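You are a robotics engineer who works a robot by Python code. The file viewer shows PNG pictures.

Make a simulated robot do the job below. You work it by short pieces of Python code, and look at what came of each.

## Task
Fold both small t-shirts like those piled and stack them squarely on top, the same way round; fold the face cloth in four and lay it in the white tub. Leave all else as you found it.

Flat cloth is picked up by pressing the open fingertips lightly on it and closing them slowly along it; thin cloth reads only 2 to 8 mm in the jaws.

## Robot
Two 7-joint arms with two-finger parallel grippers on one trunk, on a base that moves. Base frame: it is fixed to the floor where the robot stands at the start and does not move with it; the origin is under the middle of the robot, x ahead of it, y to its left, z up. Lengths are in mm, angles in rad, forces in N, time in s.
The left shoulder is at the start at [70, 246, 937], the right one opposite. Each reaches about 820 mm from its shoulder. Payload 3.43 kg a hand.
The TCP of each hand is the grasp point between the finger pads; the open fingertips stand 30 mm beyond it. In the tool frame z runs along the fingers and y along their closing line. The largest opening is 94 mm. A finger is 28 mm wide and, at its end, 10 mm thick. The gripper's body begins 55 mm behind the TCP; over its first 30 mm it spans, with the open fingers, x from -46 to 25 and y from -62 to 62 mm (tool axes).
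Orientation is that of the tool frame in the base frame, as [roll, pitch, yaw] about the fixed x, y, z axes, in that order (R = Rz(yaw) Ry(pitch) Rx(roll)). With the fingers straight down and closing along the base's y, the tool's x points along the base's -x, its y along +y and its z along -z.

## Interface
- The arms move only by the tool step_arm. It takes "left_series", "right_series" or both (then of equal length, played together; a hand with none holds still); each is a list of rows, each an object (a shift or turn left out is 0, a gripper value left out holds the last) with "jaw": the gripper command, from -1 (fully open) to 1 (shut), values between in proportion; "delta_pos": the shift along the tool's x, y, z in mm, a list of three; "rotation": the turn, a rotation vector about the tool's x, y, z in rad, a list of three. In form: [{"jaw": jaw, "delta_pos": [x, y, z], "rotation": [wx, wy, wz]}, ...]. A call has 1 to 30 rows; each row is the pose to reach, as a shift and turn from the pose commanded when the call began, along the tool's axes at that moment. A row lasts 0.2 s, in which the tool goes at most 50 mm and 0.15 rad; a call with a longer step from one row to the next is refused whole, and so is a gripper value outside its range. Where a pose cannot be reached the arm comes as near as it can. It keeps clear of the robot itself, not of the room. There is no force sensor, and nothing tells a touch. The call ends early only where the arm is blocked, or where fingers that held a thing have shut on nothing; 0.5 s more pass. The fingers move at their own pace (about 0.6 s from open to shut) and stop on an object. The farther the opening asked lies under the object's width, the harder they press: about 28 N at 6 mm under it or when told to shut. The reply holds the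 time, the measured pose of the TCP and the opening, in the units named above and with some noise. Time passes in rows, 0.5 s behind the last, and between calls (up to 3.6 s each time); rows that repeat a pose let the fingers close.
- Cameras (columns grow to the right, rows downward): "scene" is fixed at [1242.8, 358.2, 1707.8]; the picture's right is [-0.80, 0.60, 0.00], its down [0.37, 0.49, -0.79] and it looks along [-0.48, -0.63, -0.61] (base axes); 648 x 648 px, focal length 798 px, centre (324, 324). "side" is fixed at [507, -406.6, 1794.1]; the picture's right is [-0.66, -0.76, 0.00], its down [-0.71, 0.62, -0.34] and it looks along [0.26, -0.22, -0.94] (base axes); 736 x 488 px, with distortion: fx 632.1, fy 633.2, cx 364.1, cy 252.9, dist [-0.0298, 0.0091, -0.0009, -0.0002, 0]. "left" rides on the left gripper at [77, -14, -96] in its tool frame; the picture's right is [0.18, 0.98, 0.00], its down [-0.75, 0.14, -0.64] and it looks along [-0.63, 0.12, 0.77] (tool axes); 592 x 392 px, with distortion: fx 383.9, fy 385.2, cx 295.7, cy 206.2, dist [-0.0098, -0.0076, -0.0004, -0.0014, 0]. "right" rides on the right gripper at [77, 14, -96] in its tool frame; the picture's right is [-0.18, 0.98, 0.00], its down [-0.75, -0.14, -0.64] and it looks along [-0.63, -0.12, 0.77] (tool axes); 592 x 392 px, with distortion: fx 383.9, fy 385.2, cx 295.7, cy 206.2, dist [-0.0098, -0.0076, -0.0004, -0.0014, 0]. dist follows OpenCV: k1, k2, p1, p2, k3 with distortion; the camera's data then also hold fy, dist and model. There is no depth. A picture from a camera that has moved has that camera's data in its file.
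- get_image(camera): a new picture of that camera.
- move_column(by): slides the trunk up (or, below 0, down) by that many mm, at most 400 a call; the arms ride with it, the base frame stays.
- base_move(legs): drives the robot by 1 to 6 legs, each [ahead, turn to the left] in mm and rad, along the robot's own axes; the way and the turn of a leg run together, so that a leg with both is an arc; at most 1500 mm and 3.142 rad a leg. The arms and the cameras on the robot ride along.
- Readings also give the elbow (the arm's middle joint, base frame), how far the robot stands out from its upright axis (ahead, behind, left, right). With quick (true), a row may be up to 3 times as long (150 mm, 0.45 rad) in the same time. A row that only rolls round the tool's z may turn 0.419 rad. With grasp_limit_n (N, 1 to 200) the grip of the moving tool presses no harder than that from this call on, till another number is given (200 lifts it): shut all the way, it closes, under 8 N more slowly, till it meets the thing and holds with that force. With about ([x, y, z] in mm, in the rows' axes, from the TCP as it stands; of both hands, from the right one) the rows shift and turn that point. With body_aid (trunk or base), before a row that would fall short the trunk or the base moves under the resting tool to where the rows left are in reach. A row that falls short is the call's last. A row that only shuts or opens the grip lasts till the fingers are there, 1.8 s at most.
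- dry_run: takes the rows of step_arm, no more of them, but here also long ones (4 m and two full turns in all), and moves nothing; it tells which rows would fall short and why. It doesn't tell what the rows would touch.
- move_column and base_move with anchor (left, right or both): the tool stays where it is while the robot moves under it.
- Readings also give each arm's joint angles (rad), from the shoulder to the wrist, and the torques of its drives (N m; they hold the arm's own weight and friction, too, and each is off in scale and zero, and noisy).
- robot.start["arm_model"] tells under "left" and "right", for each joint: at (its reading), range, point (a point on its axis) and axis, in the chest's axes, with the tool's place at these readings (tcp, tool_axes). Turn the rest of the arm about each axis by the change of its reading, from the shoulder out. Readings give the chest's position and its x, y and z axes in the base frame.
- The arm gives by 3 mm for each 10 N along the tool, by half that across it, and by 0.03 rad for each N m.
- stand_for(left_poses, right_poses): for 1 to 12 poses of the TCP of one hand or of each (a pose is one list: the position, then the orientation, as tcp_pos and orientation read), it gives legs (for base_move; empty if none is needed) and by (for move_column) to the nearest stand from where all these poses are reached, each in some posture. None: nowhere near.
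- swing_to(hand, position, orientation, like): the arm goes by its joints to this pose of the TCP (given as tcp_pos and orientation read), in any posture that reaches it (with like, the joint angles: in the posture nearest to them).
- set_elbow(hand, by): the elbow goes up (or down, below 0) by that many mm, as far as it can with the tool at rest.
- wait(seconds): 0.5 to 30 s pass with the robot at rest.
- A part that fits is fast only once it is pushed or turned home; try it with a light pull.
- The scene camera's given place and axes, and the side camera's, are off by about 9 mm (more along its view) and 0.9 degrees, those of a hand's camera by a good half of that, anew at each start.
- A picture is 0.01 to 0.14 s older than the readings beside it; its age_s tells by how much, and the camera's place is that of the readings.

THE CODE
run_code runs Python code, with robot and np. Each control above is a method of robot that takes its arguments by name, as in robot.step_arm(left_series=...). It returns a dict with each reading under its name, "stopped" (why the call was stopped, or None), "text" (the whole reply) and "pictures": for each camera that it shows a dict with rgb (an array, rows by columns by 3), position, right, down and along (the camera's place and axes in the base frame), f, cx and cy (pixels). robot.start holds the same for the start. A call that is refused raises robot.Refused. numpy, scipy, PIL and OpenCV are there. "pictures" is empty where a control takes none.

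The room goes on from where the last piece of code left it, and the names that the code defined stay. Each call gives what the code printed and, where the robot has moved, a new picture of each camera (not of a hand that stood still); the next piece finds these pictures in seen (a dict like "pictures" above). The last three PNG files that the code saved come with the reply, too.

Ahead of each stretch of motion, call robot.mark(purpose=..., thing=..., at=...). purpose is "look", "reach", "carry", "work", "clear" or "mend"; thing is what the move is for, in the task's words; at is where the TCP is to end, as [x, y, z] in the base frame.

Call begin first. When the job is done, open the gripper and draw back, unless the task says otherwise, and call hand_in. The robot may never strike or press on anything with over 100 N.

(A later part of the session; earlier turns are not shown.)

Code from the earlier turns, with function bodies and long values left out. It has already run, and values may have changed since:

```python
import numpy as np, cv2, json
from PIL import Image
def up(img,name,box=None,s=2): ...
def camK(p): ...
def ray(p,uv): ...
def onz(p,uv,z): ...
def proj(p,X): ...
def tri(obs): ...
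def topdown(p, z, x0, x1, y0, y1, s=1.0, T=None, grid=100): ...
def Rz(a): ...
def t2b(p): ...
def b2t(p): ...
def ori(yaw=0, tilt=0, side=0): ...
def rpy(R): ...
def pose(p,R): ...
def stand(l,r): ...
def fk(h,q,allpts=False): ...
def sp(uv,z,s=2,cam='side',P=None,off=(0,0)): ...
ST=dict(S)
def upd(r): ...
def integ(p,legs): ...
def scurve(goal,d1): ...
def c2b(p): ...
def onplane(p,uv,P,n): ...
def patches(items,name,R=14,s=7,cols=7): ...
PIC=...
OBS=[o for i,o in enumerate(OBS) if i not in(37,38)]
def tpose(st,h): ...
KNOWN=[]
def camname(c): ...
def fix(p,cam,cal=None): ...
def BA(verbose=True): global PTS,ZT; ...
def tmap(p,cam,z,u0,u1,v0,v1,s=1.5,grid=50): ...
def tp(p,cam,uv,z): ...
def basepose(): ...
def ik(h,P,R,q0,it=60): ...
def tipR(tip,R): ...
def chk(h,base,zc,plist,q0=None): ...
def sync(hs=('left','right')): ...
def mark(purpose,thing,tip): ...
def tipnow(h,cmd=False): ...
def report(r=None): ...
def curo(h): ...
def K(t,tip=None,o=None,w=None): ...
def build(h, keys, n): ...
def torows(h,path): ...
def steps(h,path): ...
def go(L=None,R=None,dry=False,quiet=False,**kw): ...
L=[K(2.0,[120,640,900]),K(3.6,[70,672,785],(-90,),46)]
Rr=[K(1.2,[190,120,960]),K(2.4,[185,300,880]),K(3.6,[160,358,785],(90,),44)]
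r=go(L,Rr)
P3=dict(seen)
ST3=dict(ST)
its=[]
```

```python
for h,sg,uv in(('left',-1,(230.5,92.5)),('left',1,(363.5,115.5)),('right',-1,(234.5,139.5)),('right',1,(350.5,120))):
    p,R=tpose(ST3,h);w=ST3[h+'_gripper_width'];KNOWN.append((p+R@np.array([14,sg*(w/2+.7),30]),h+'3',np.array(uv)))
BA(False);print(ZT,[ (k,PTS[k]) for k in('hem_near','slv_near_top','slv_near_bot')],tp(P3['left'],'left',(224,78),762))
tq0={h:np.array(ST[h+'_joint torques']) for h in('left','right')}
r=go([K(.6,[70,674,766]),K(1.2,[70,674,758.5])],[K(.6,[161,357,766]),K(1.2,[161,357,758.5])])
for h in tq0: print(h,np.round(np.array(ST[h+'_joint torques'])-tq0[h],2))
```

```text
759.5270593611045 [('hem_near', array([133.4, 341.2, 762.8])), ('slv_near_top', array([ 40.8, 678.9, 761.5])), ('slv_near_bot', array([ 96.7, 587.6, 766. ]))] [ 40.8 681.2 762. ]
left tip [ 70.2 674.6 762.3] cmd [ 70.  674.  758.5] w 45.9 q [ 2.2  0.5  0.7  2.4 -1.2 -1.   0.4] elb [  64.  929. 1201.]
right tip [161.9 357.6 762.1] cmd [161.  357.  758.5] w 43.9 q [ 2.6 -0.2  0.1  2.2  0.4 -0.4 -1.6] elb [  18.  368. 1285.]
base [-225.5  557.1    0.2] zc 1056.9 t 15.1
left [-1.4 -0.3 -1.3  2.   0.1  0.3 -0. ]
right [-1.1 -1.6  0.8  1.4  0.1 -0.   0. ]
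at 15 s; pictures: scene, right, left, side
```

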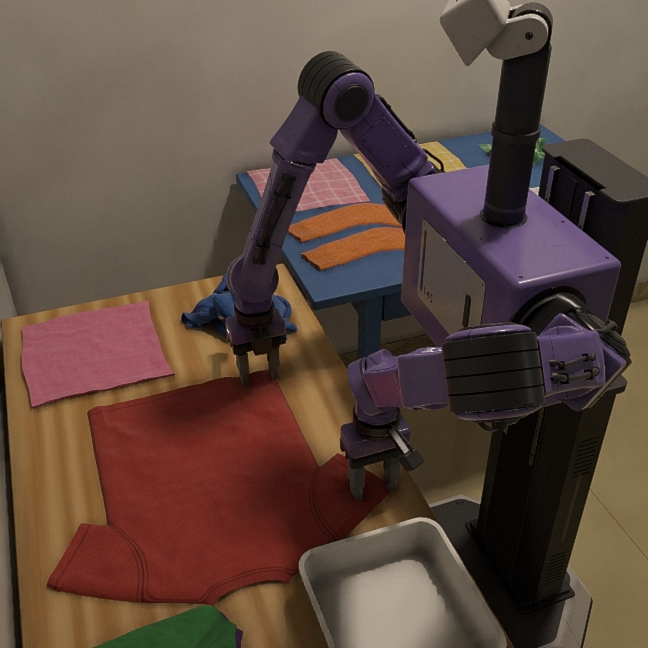

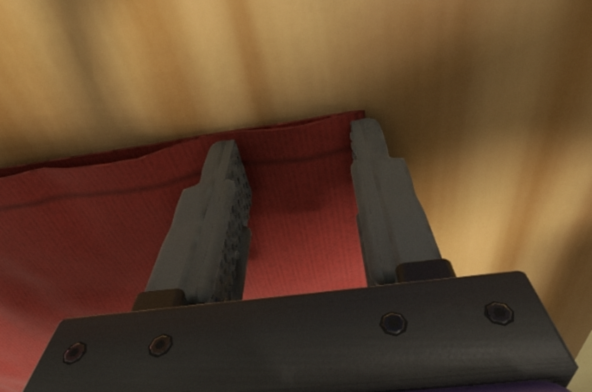

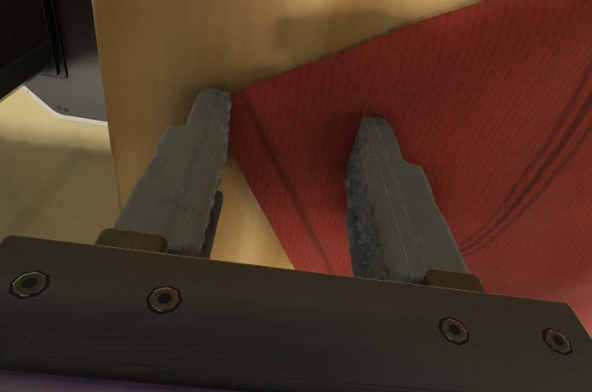

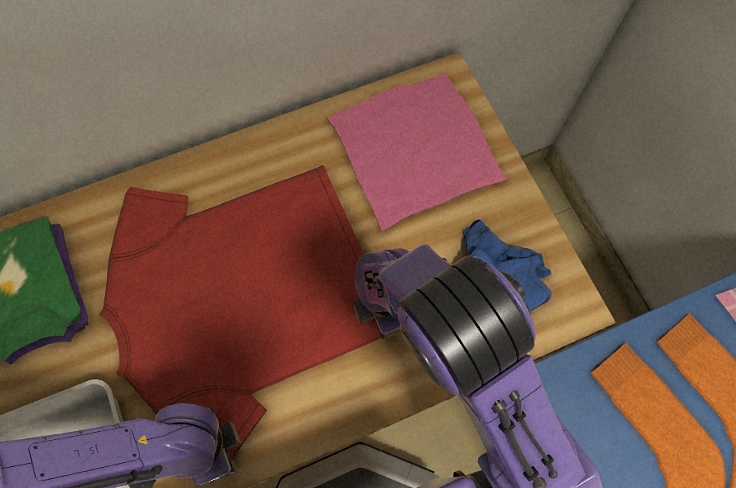

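```python
def lin(t0,t1,a,b,wa,wb,o=None):
    n=int(round((t1-t0)/.2));a=np.array(a,float);b=np.array(b,float)
    return [K(t0+.2*i,a+(b-a)*i/n,o,wa+(wb-wa)*i/n) for i in range(1,n+1)]
mark('work','red t-shirt',[91,674,760])
r=go(lin(0,1.8,[70,674,760],[92,674,760],46,0),lin(0,1.8,[161,357,760],[182,357,760],44,0))
```

```text
left tip [ 91.1 674.2 762.5] cmd [ 92. 674. 760.] w 4.2 q [ 2.2  0.5  0.7  2.4 -1.2 -1.   0.3] elb [  65.  933. 1194.]
right tip [181.7 357.5 762.5] cmd [182. 357. 760.] w 4.6 q [ 2.6 -0.2  0.1  2.2  0.4 -0.5 -1.6] elb [  25.  368. 1279.]
base [-225.6  557.     0.2] zc 1056.5 t 17.4
at 17 s; pictures: scene, right, left, side
```

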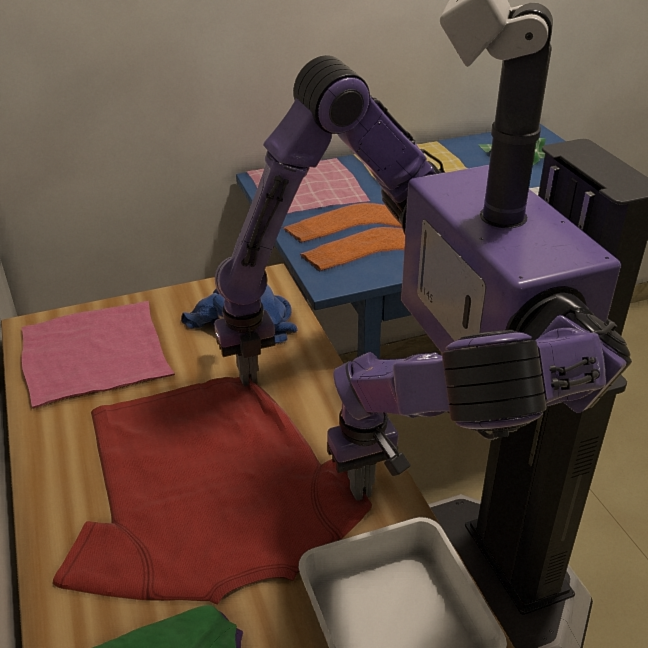

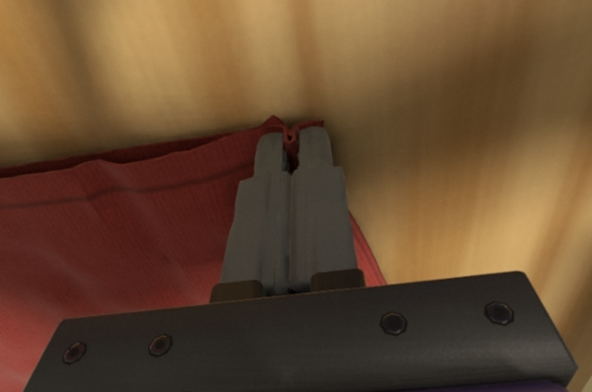

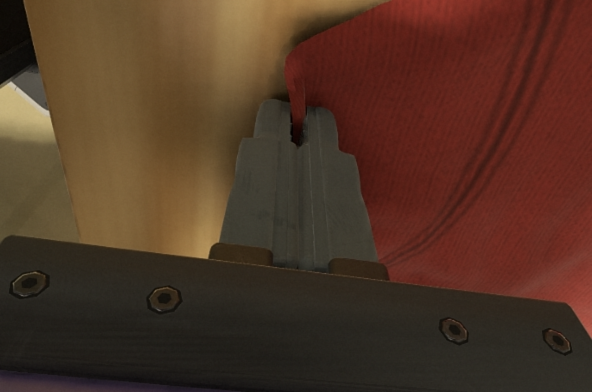

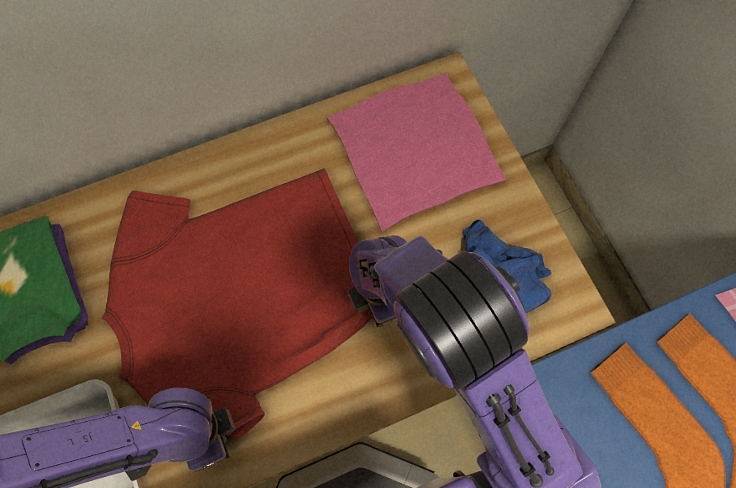

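```python
ZT=760.
def view(name='a.png',cams=('side','scene'),z=763,box=(0,620,250,870),s=1.2,P=None):
    P=P or seen
    Image.fromarray(np.hstack([tmap(P[c],c,z,*box,s) for c in cams])).save(name)
view()
up(seen['right']['rgb'],'b.png',(200,80,400,220),4)
```

```text
at 17 s; pictures: a.png, b.png
```

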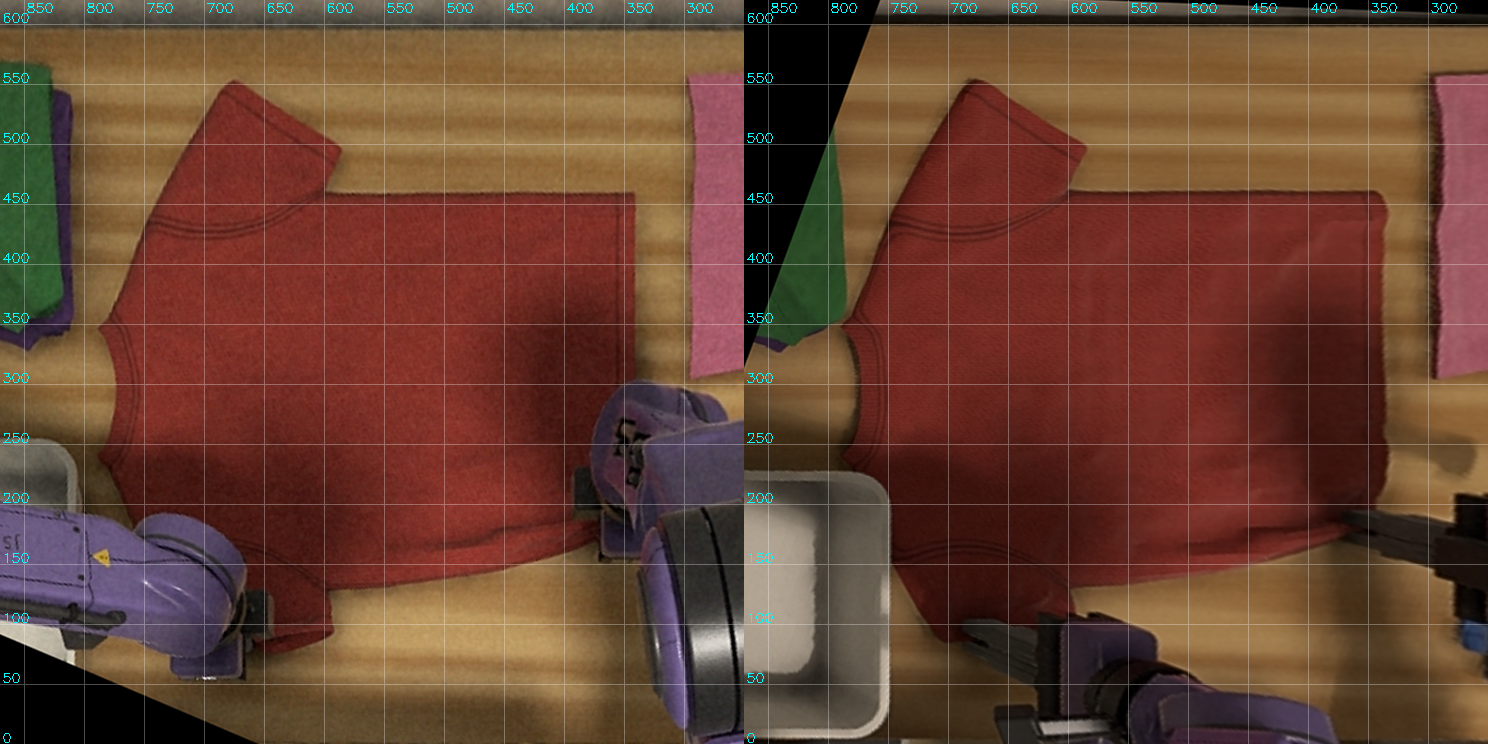

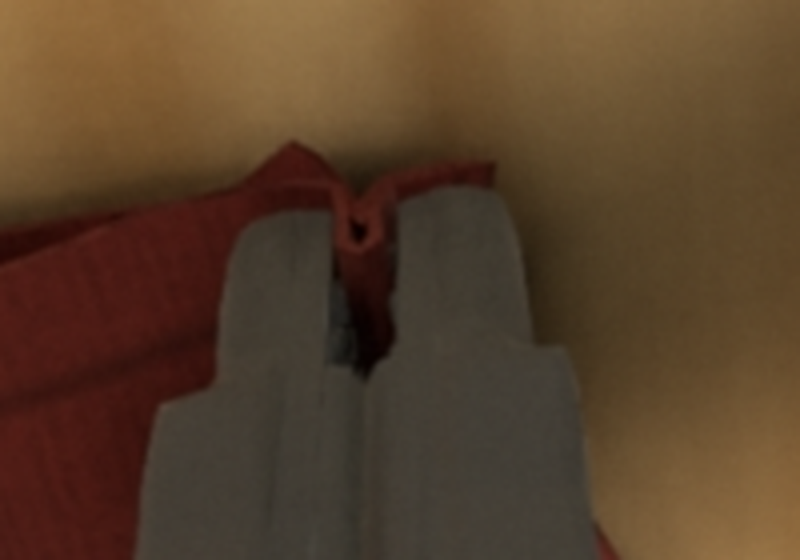

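```python
L=[K(.6,[105,674,795]),K(1.2,[150,674,850]),K(1.7,[205,674,872],(-90,0,-8)),K(2.3,[270,674,835]),K(3.0,[318,674,778],(-90,0,-20))]
Rr=[K(.6,[184,357,778]),K(1.2,[193,357,797]),K(1.7,[206,357,805],(90,0,20)),K(2.3,[222,357,797]),K(3.0,[233,357,778],(90,0,40))]
mark('work','red t-shirt',[318,674,778])
r=go(L,Rr);view()
```

```text
left tip [318.8 674.6 778.3] cmd [318. 674. 778.] w 4.1 q [ 1.8  0.2  0.9  1.1 -0.3 -1.8 -0.4] elb [ 130.  843. 1103.]
right tip [233.6 357.1 778.7] cmd [233. 357. 778.] w 4.5 q [ 2.  -0.1  0.   1.2  0.6 -1.8 -1. ] elb [ 117.  338. 1161.]
base [-224.2  556.8    0.2] zc 1056.3 t 20.8
at 21 s; pictures: scene, right, left, side, a.png
```

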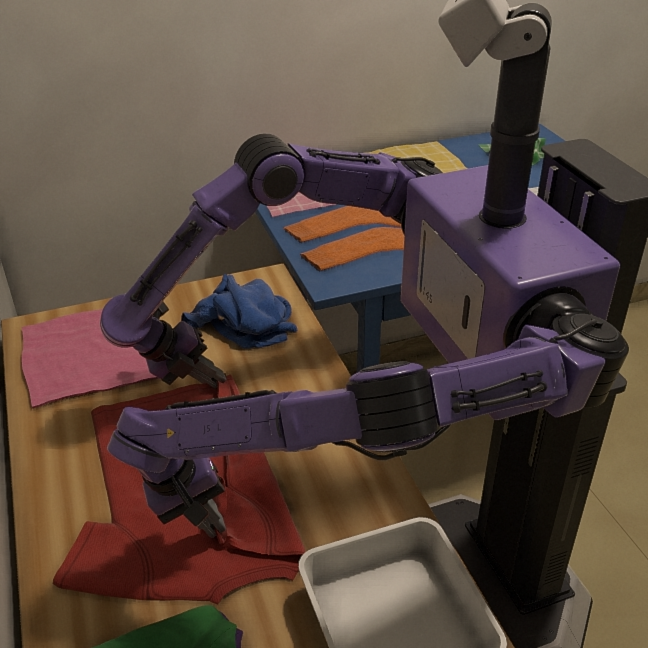

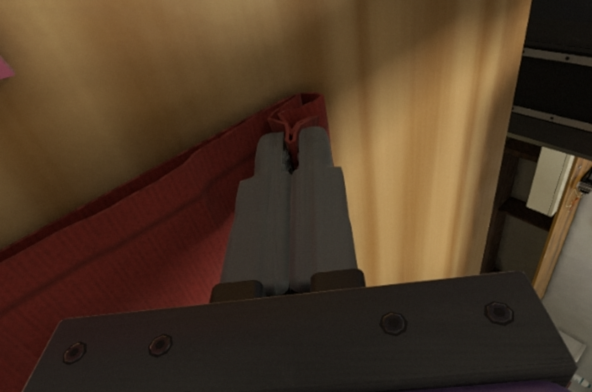

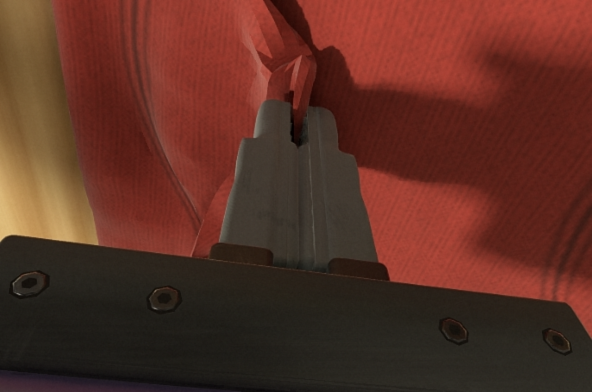

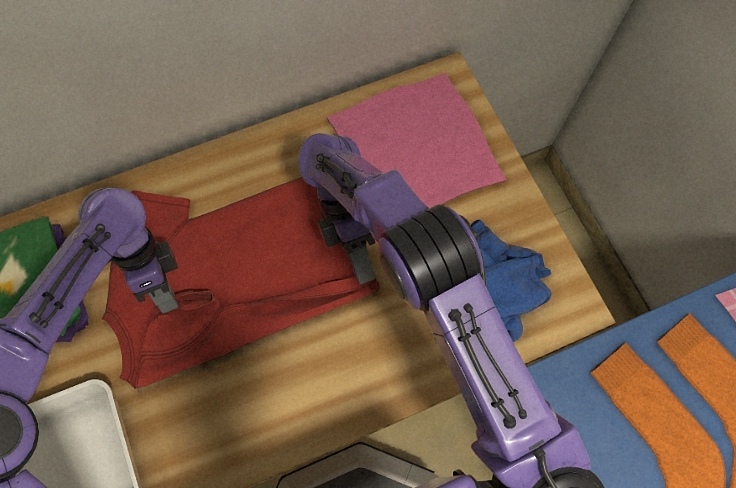

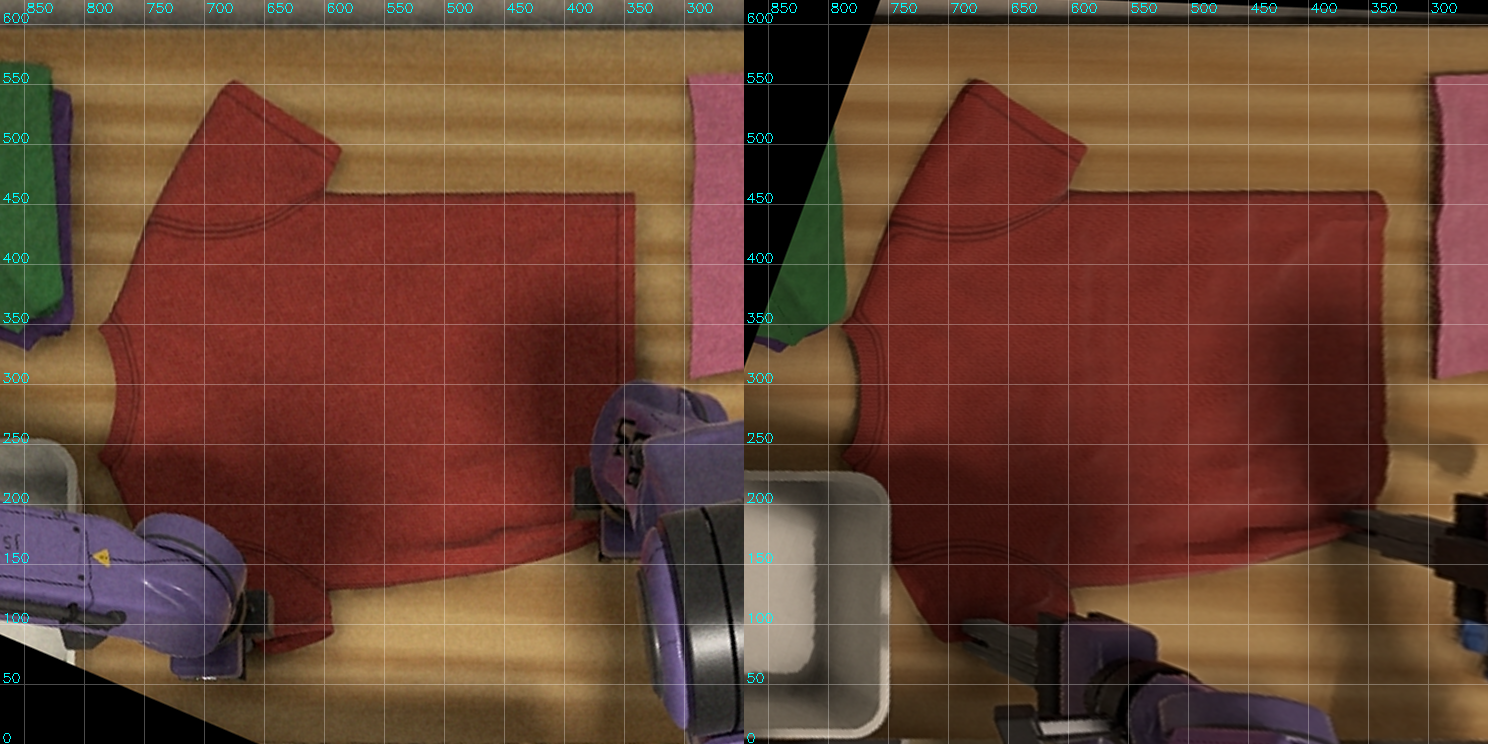

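```python
def snap(cams=('side','scene'),n=1):
    out={}
    for c in cams:
        ps=[robot.get_image(camera=c)['pictures'][c] for _ in range(n)]
        p=dict(ps[0]);p['rgb']=np.mean([q['rgb'] for q in ps],0).astype(np.uint8);out[c]=p
    return out
def bright(im,g=.7): return np.clip((im/255.)**g*255,0,255).astype(np.uint8)
def view(name='a.png',cams=('side',),z=763,box=(120,600,280,860),s=1.8,P=None):
    P=P or seen
    Image.fromarray(bright(np.hstack([tmap(P[c],c,z,*box,s) for c in cams]))).save(name)
view()
```

```text
at 21 s; pictures: a.png
```

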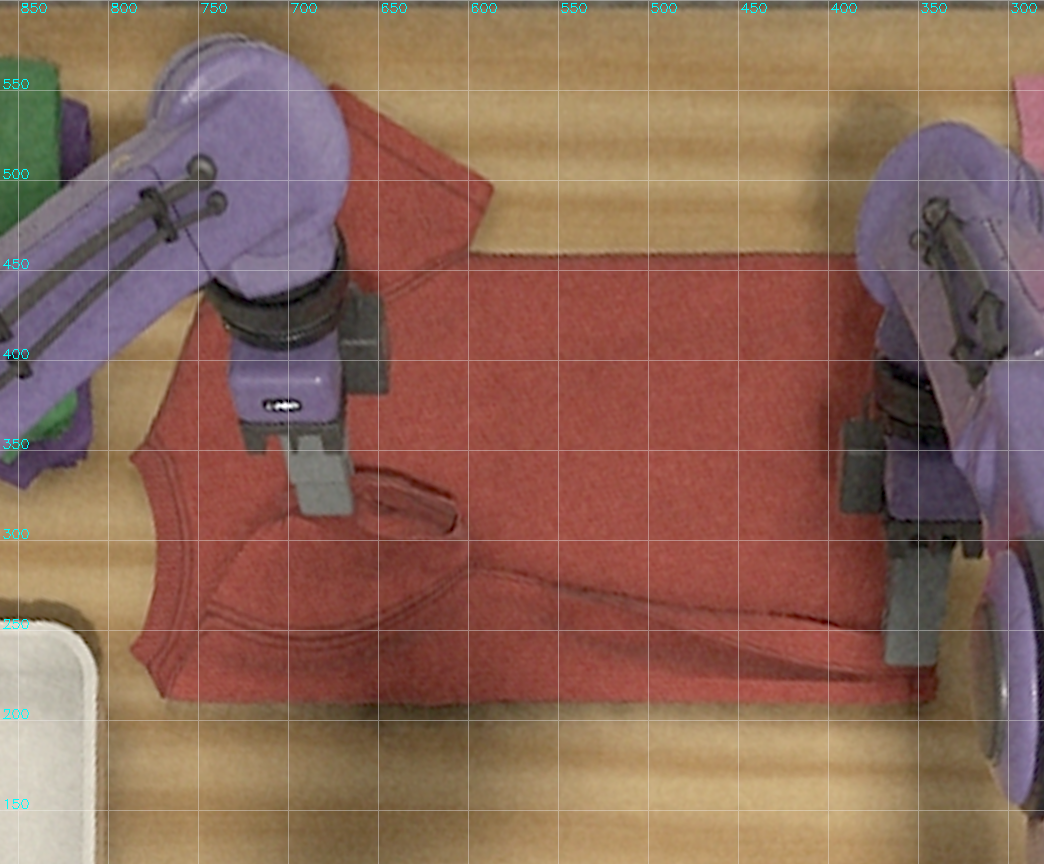

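```python
L=[K(.2,None,None,18),K(.6,[326,674,777]),K(1.4,[372,674,772],(-90,0,0),18),K(2.4,[385,674,850],(-90,0,0),46)]
Rr=[K(.2,None,None,18),K(.6,[240,357,777],(90,0,32)),K(1.4,[290,357,772],(90,0,10),18),K(2.4,[330,357,850],(90,0,0),44)]
mark('clear','red t-shirt',[385,674,850])
r=go(L,Rr);view(P=snap(('side',)))
```

```text
left tip [384.9 674.3 850.6] cmd [385. 674. 850.] w 46.1 q [ 2.   0.3  0.9  1.2 -0.5 -1.5 -0.4] elb [ 115.  859. 1150.]
right tip [330.7 357.6 851.2] cmd [330. 357. 850.] w 44.5 q [ 2.4 -0.2 -0.   1.6  0.4 -1.  -1.3] elb [  52.  354. 1258.]
base [-224.2  556.8    0.2] zc 1057.3 t 24.0
at 24 s; pictures: scene, right, left, side, a.png
```

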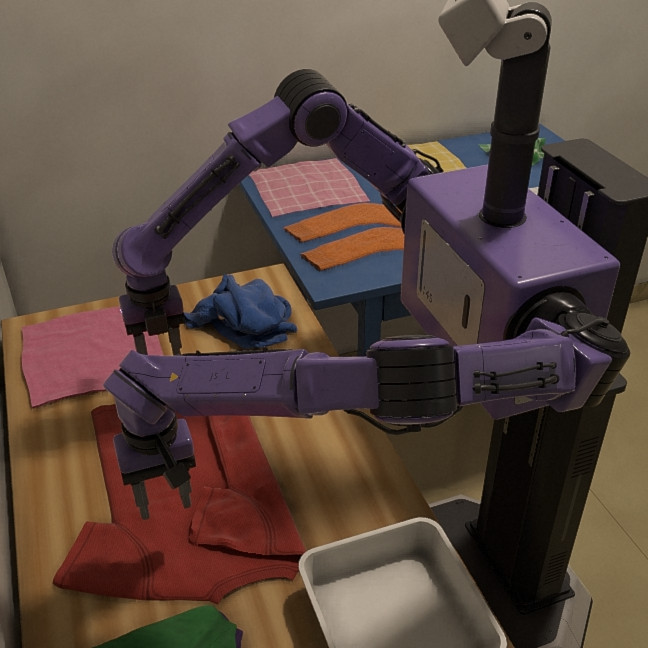

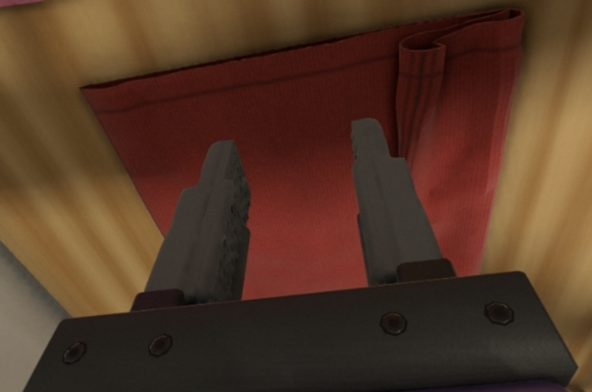

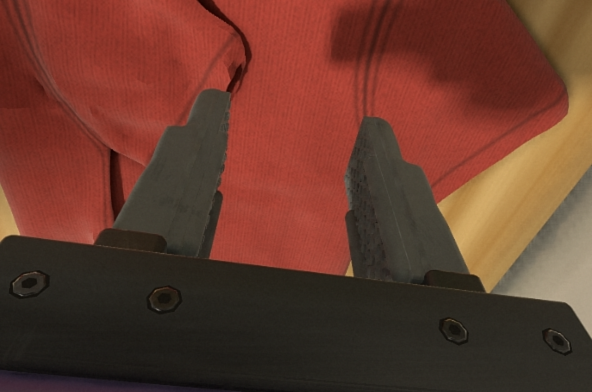

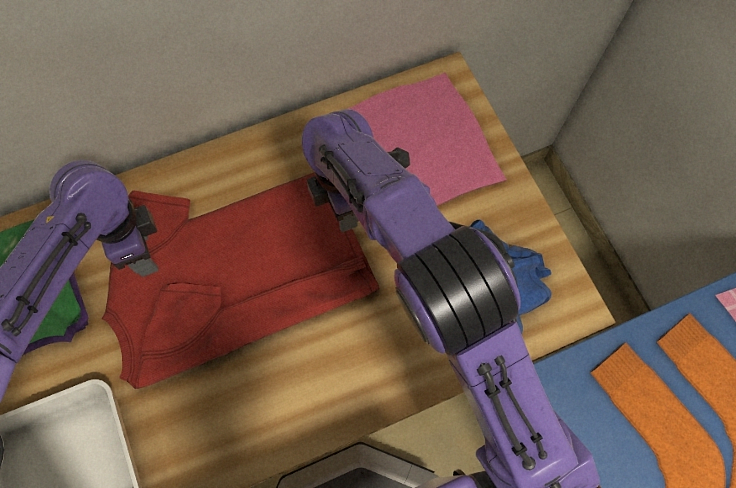

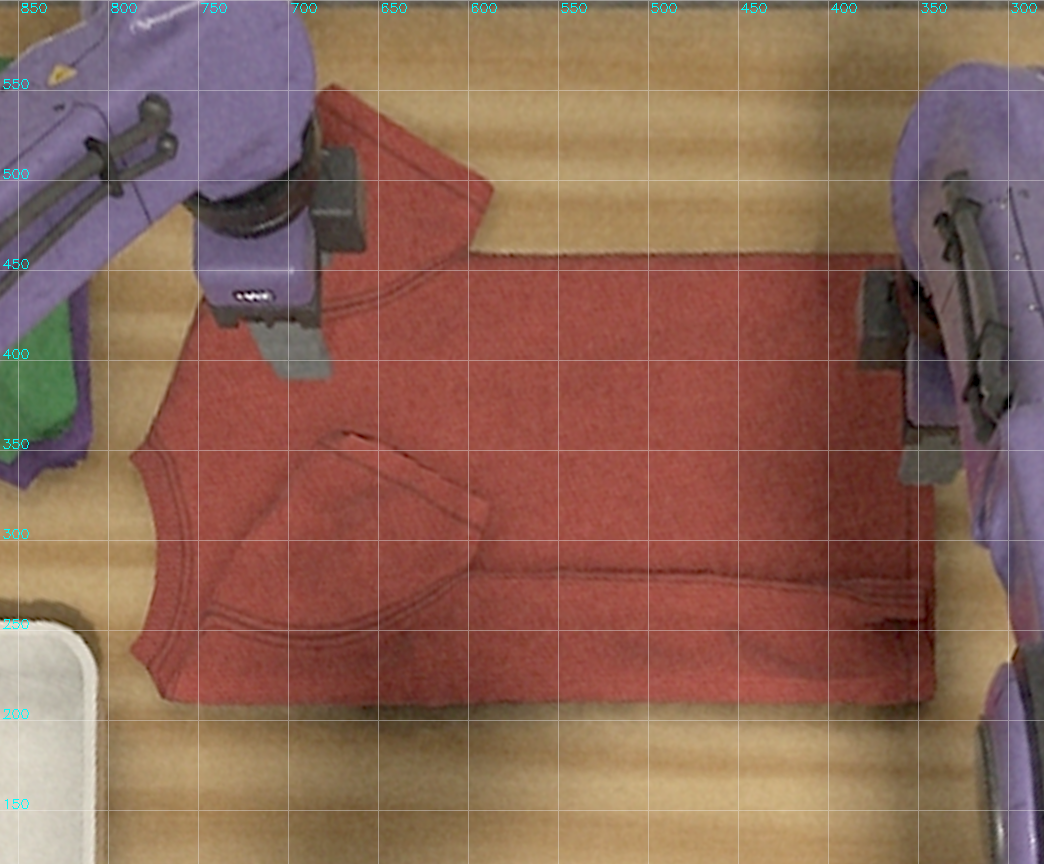

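```python
def pinch_keys(t0,c0,d,w,z=760.,T=1.6,o=None):
    # tips start centred on c0; the centre moves by d*(w/2-2) so that the finger on side d stays still; jaws follow one row later
    n=int(round(T/.2));c0=np.array(c0,float);d=np.array(d,float);ks=[]
    for i in range(1,n+2):
        c=c0+d*(w/2-1.5)*min(i,n)/n
        ks.append(K(t0+.2*i,[c[0],c[1],z],o,w*(1-(i-1)/n)))
    return ks
mark('reach','red t-shirt',[527,673,760])
r=upd(robot.base_move(legs=[[110.,0.]]));sync();report(r)
L=[K(.8,[526,673,785],(-90,0,0),40),K(1.4,[526,673,760],(-90,0,0),40)]+pinch_keys(1.4,[526,673],[-1,0],40)
Rr=[K(.8,[434,357,785],(90,0,0),40),K(1.4,[434,357,760],(90,0,0),40)]+pinch_keys(1.4,[434,357],[-1,0],40)
r=go(L,Rr)
```

```text
left tip [495.4 674.7 850.1] cmd [495.4 674.7 850.1] w 46.1 q [ 2.   0.3  0.9  1.2 -0.5 -1.5 -0.4] elb [ 224.  858. 1150.]
right tip [441.6 357.6 850.8] cmd [441.6 357.6 850.8] w 44.5 q [ 2.4 -0.2 -0.   1.6  0.4 -1.  -1.3] elb [ 163.  354. 1258.]
base [-113.7  555.8    0.3] zc 1057.3 t 26.1
left tip [508.1 673.2 762.8] cmd [507.5 673.  760. ] w 5.0 q [ 1.8  0.2  0.9  1.  -0.6 -1.4 -0.5] elb [ 241.  839. 1099.]
right tip [415.6 357.2 762.4] cmd [415.5 357.  760. ] w 3.6 q [ 2.3 -0.2  0.   1.7  0.4 -0.8 -1.4] elb [ 188.  354. 1229.]
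base [-114.8  556.     0.3] zc 1057.5 t 34.5
at 35 s; pictures: scene, right, left, side
```

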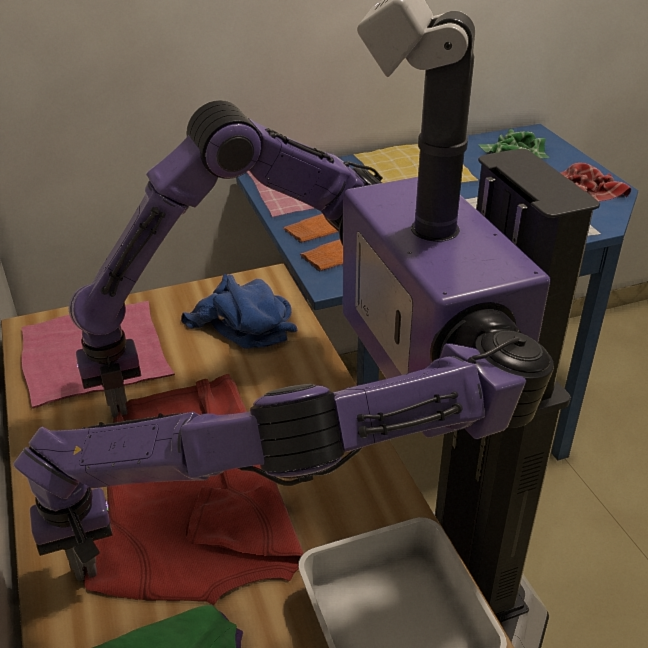

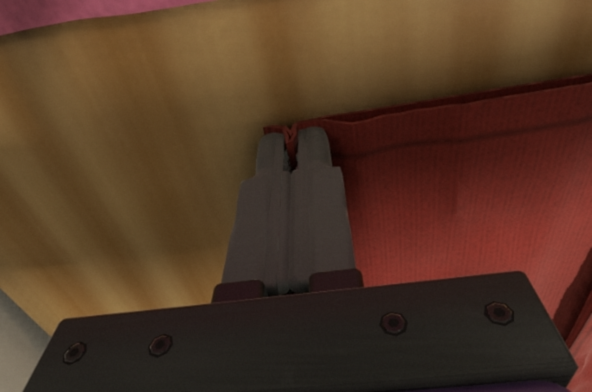

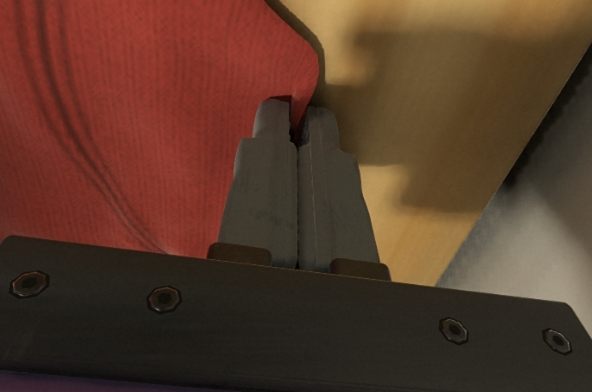

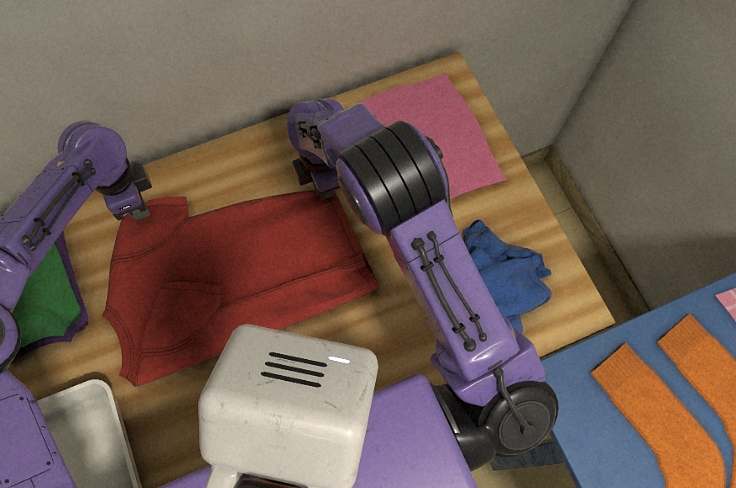

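```python
L=[K(.6,[493,673,795]),K(1.2,[445,673,852]),K(1.7,[388,673,875],(-90,0,8)),K(2.3,[320,673,838]),K(3.0,[270,673,782],(-90,0,20))]
Rr=[K(.6,[413,357,778]),K(1.2,[402,357,800]),K(1.7,[386,357,808],(90,0,-18)),K(2.3,[367,357,798]),K(3.0,[353,357,778],(90,0,-35))]
mark('work','red t-shirt',[270,673,782])
r=go(L,Rr);view(P=snap(('side',)))
```

```text
left tip [269.6 672.9 782.4] cmd [270. 673. 782.] w 4.8 q [ 2.4  0.4  0.7  2.4 -1.6 -0.9  0.6] elb [ 164.  903. 1233.]
right tip [352.3 357.5 778.9] cmd [353. 357. 778.] w 3.6 q [ 2.6 -0.1  0.1  2.4  0.1  0.5 -1.7] elb [ 138.  344. 1283.]
base [-114.2  555.9    0.3] zc 1057.1 t 38.1
at 38 s; pictures: scene, right, left, side, a.png
```

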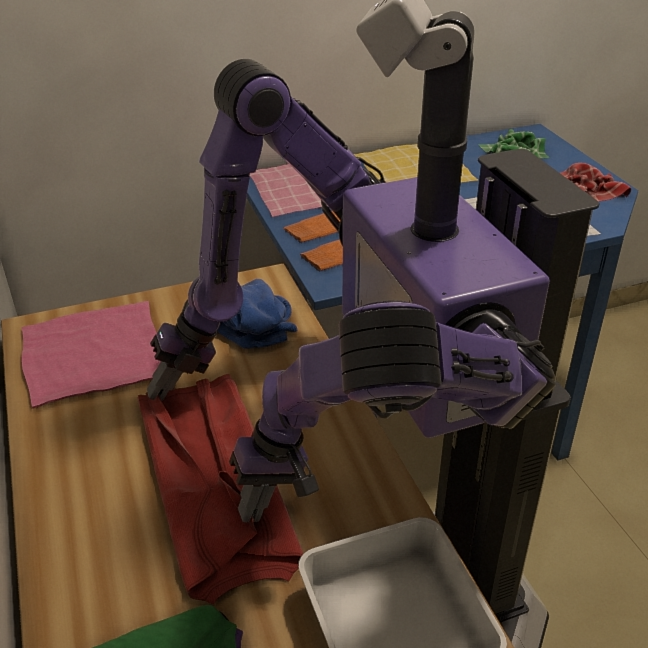

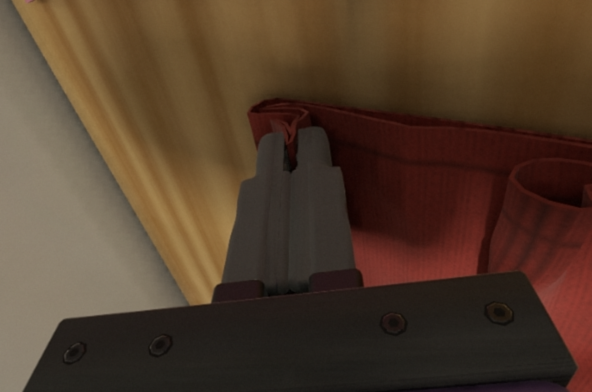

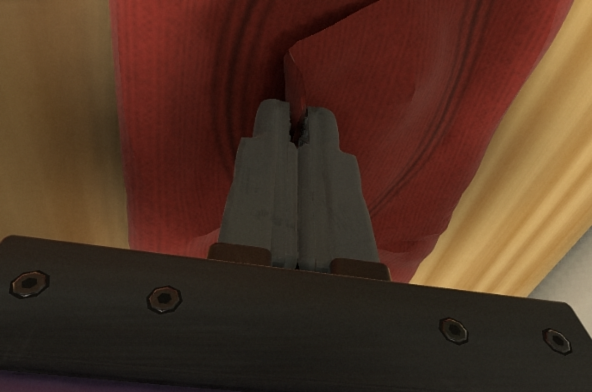

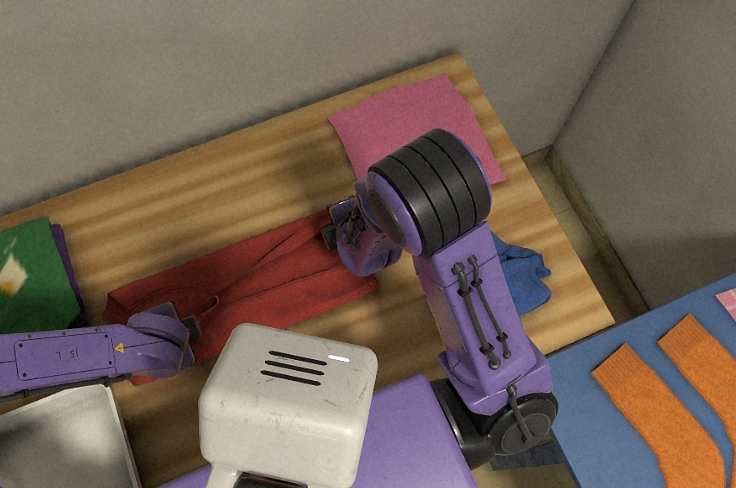

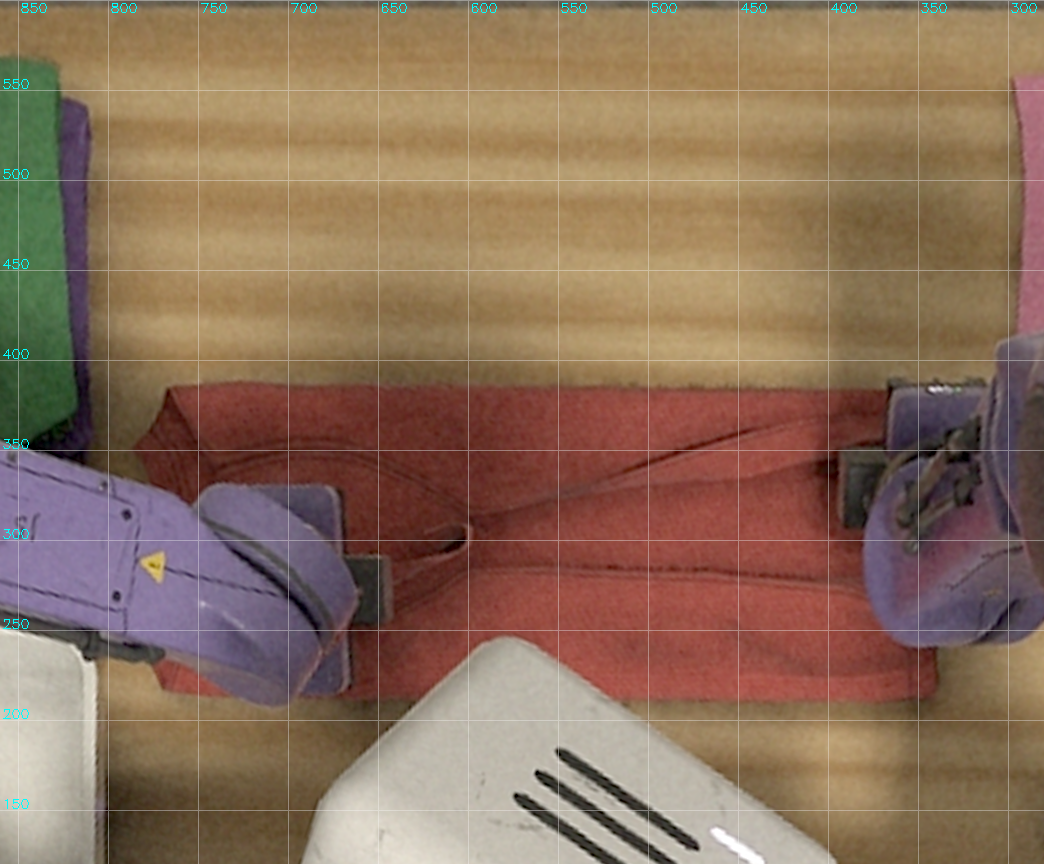

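```python
L=[K(.2,None,None,18),K(.6,[262,673,781]),K(1.4,[222,673,776],(-90,0,0),18),K(2.4,[225,640,880],(-65,0,0),40)]
Rr=[K(.2,None,None,18),K(.6,[346,357,777],(90,0,-28)),K(1.4,[306,357,773],(90,0,-8),18),K(2.4,[340,335,870],(65,0,0),40)]
mark('clear','red t-shirt',[225,640,880])
r=go(L,Rr);view(P=snap(('side',)))
for base,zc in(((-114,556,15),1057),((-114,556,0),1057)):
    print(base)
    chk('left',base,zc,[([228,500,850],(-30,0,0)),([228,375,760],(0,15,0)),([228,560,930],(0,15,0)),([228,745,780],(0,15,-25))])
    chk('right',base,zc,[([368,375,760],(0,0,0)),([368,560,930],(0,0,0)),([368,745,780],(0,0,-15))])
```

```text
left tip [224.6 639.8 880.2] cmd [225. 640. 880.] w 39.8 q [ 2.6  0.4  0.8  2.3 -0.6 -1.1  0.5] elb [ 120.  908. 1273.]
right tip [340.  335.1 870.9] cmd [340. 335. 870.] w 39.6 q [ 2.8 -0.2 -0.   2.   0.5 -0.9 -1. ] elb [  88.  363. 1312.]
base [-114.   556.     0.3] zc 1057.6 t 41.3
(-114, 556, 15)
l [228, 500, 850] (-30, 0, 0) err 0 0.00 q [ 1.8 -0.1  1.4  1.7 -0.8 -1.7  1.5] marg 0.30 elb [ 173.  827. 1124.]
l [228, 375, 760] (0, 15, 0) err 59 0.10 q [ 1.1 -0.4  1.6  1.4 -1.6 -2.1  2.2] marg 0.01 elb [145. 738. 938.]
l [228, 560, 930] (0, 15, 0) err 0 0.00 q [ 2.1  0.1  1.5  2.  -0.9 -1.6  2.1] marg 0.51 elb [ 134.  889. 1196.]
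l [228, 745, 780] (0, 15, -25) err 0 0.00 q [ 1.5  1.1  1.3  2.3 -1.5 -1.   1.2] marg 0.17 elb [ -31. 1092. 1044.]
r [368, 375, 760] (0, 0, 0) err 0 0.00 q [ 2.5  0.  -0.2  2.1  0.3 -0.5  0.1] marg 0.40 elb [ 206.  378. 1274.]
r [368, 560, 930] (0, 0, 0) err 0 0.00 q [ 2.4  0.5  0.9  1.8 -0.5 -1.5  1.7] marg 0.60 elb [ 238.  261. 1231.]
r [368, 745, 780] (0, 0, -15) err 0 0.00 q [ 1.5 -0.2  1.4  0.9 -0.9 -2.1  2. ] marg 0.22 elb [ 267.  486. 1042.]
(-114, 556, 0)
l [228, 500, 850] (-30, 0, 0) err 0 0.00 q [ 2.2  0.1  1.1  1.9 -0.7 -1.3  1.4] marg 0.49 elb [ 198.  800. 1218.]
l [228, 375, 760] (0, 15, 0) err 0 0.00 q [ 1.3 -0.2  1.5  1.6 -1.4 -2.   2.5] marg 0.17 elb [221. 707. 986.]
l [228, 560, 930] (0, 15, 0) err 0 0.00 q [ 2.3  0.4  1.3  2.2 -0.8 -1.5  2.2] marg 0.30 elb [ 172.  883. 1235.]
l [228, 745, 780] (0, 15, -25) err 28 0.06 q [ 1.8  1.6  0.9  2.5 -1.5 -1.   1.2] marg 0.01 elb [ -32. 1093. 1042.]
r [368, 375, 760] (0, 0, 0) err 0 0.00 q [ 2.4  0.1  0.2  1.9 -0.2 -0.7  0.6] marg 0.47 elb [ 178.  296. 1245.]
r [368, 560, 930] (0, 0, 0) err 0 0.00 q [ 2.3  0.1  1.   1.5 -0.4 -1.5  1.5] marg 0.54 elb [ 183.  294. 1239.]
r [368, 745, 780] (0, 0, -15) err 102 0.16 q [ 1.4 -0.4  1.6  0.4 -1.1 -2.1  1.8] marg 0.01 elb [ 209.  448. 1017.]
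at 41 s; pictures: scene, right, left, side, a.png
```

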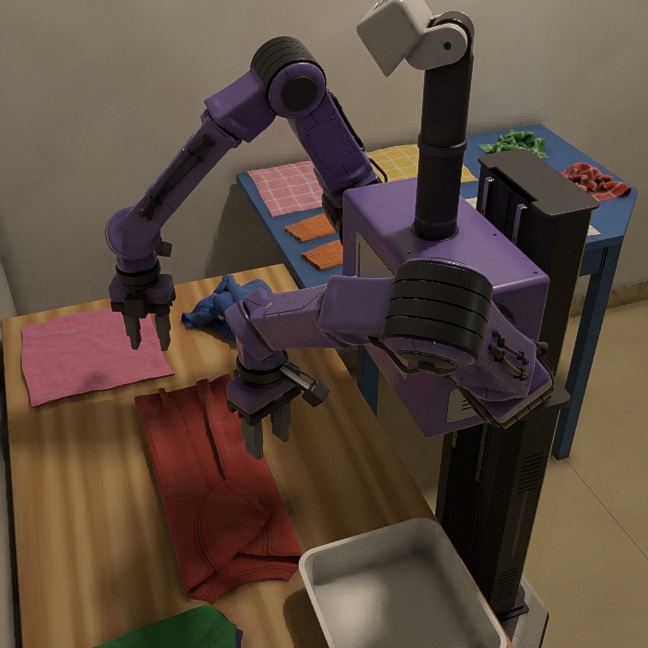

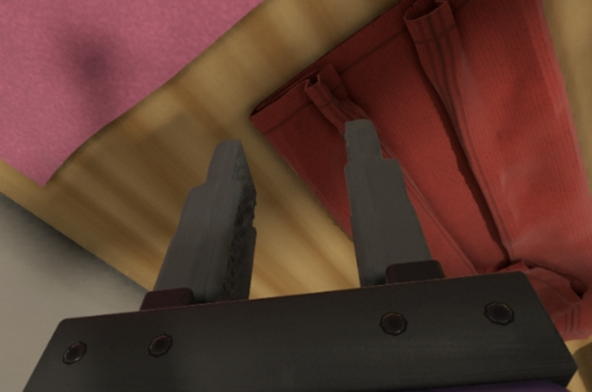

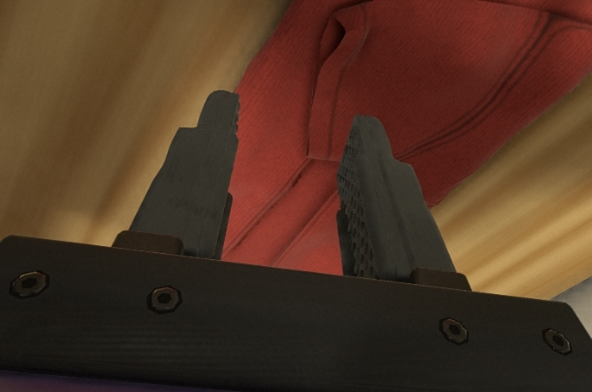

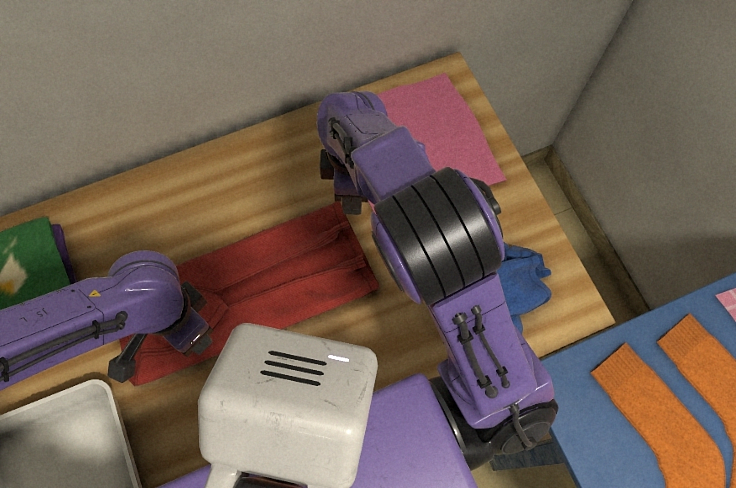

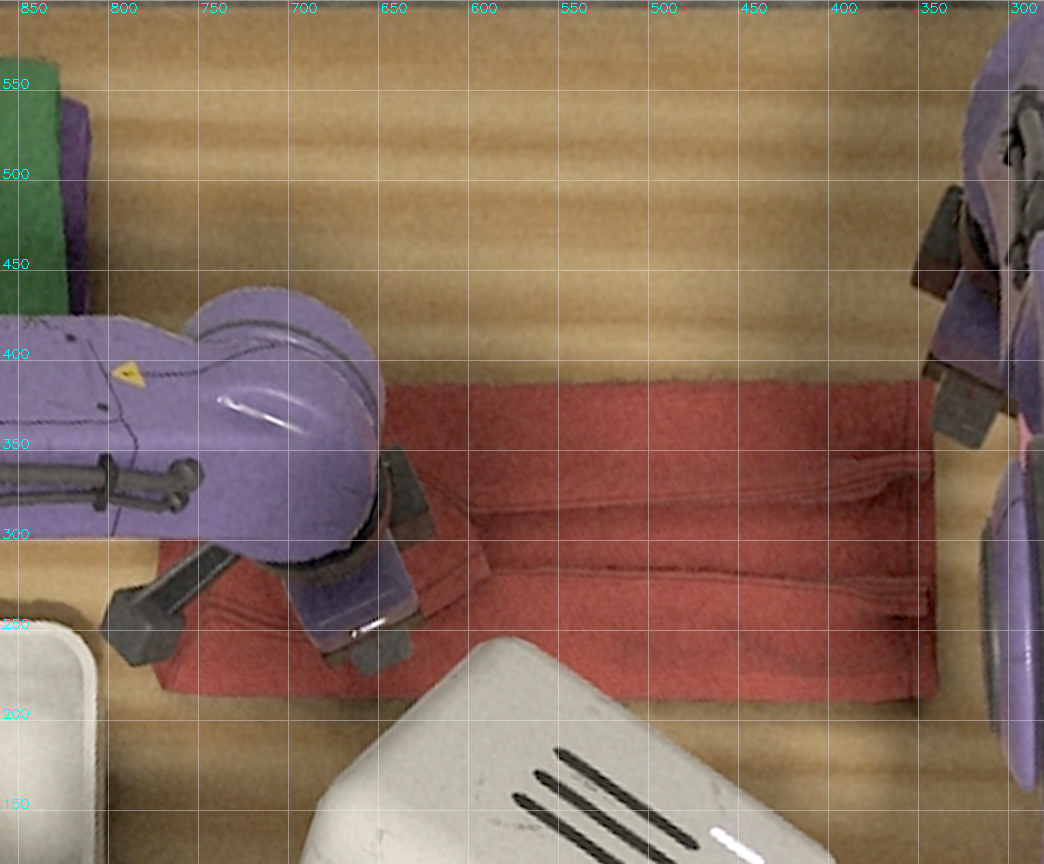

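```python
def dry(L=None,R=None):
    kw={}
    for h,v in(('left',L),('right',R)):
        if v: kw[h+'_series']=torows(h,[(tipR(t,ori(*o)),ori(*o),20.) for t,o in v])
    try: print(robot.dry_run(**kw)['text'][:600])
    except Exception as e: print('ERR',e)
for lp,rp,ls,rs in((0,-15,0,0),(10,-20,-15,0),(10,-25,-20,15),(0,-10,-15,0)):
    L=[([225,520,850],(-35,0,0)),([228,400,800],(0,0,0)),([228,365,760],(0,0,0)),([228,385,760],(0,0,0)),([228,470,860],(0,lp/3,0)),([228,565,930],(0,lp/2,ls/2)),([228,660,860],(0,lp,ls)),([228,735,780],(0,lp,ls)),([228,770,778],(0,lp,0))]
    Rr=[([380,340,850],(120,0,0)),([372,360,800],(180,0,0)),([370,365,760],(180,0,0)),([370,385,760],(180,0,0)),([370,470,860],(180,rp/3,0)),([370,565,930],(180,rp/2,rs/2)),([370,660,860],(180,rp,rs)),([370,735,780],(180,rp,rs)),([370,770,778],(180,rp,0))]
    print(lp,rp,ls,rs);dry(L,Rr)
```

```text
0 -15 0 0
left hand would fall short: row 8, 9 (row 8: the arm would meet the other arm; short by 107.0 mm and 0.0 rad; another posture of the arm reaches the last pose; with body_aid the robot looks for a place from which the rows are in reach)
right hand would fall short: row 7 (row 7: the arm would meet the other arm; short by 25.0 mm and 0.035 rad; no clear posture reaches the last pose from here; with body_aid the robot looks for a place from which the rows are in reach)
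10 -20 -15 0
left hand would fall short: row 8, 9 (row 8: joint 4 at its end (1 is at the shoulder); short by 110.0 mm and 0.0 rad; the last pose is in reach with the trunk moved by 50.0 mm; with body_aid the robot looks for a place from which the rows are in reach)
right hand would fall short: row 8, 9 (row 8: the arm would meet the other arm; short by 40.0 mm and 0.0 rad; no clear posture reaches the last pose from here; it does with the tool turned by [0.436, 0.262, 0.122] rad about the base axes; with body_aid the robot looks for a place from which the rows are in reach)
10 -25 -20 15
left hand would fall short: row 7, 8, 9 (row 7: joint 4 at its end (1 is at the shoulder); short by 11.0 mm and 0.017 rad; the last pose is in reach with the trunk moved by 50.0 mm; with body_aid the robot looks for a place from which the rows are in reach)
right hand would fall short: row 8, 9 (row 8: the arm would meet the other arm; short by 63.0 mm and 0.0 rad; no clear posture reaches the last pose from here; it does with the tool turned by [0.436, 0.262, 0.157] rad about the base axes; with body_aid the robot looks for a place from which the rows are in reach)
0 -10 -15 0
right hand would fall short: row 9 (row 9: joint 2 at its end (1 is at the shoulder); short by 6.0 mm and 0.0 rad; no clear posture reaches the last pose from here; it does with the tool turned by [0.489, -0.14, 0.087] rad about the base axes; with body_aid the robot looks for a place from which the rows are in reach)
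at 41 s; pictures: scene, side
```

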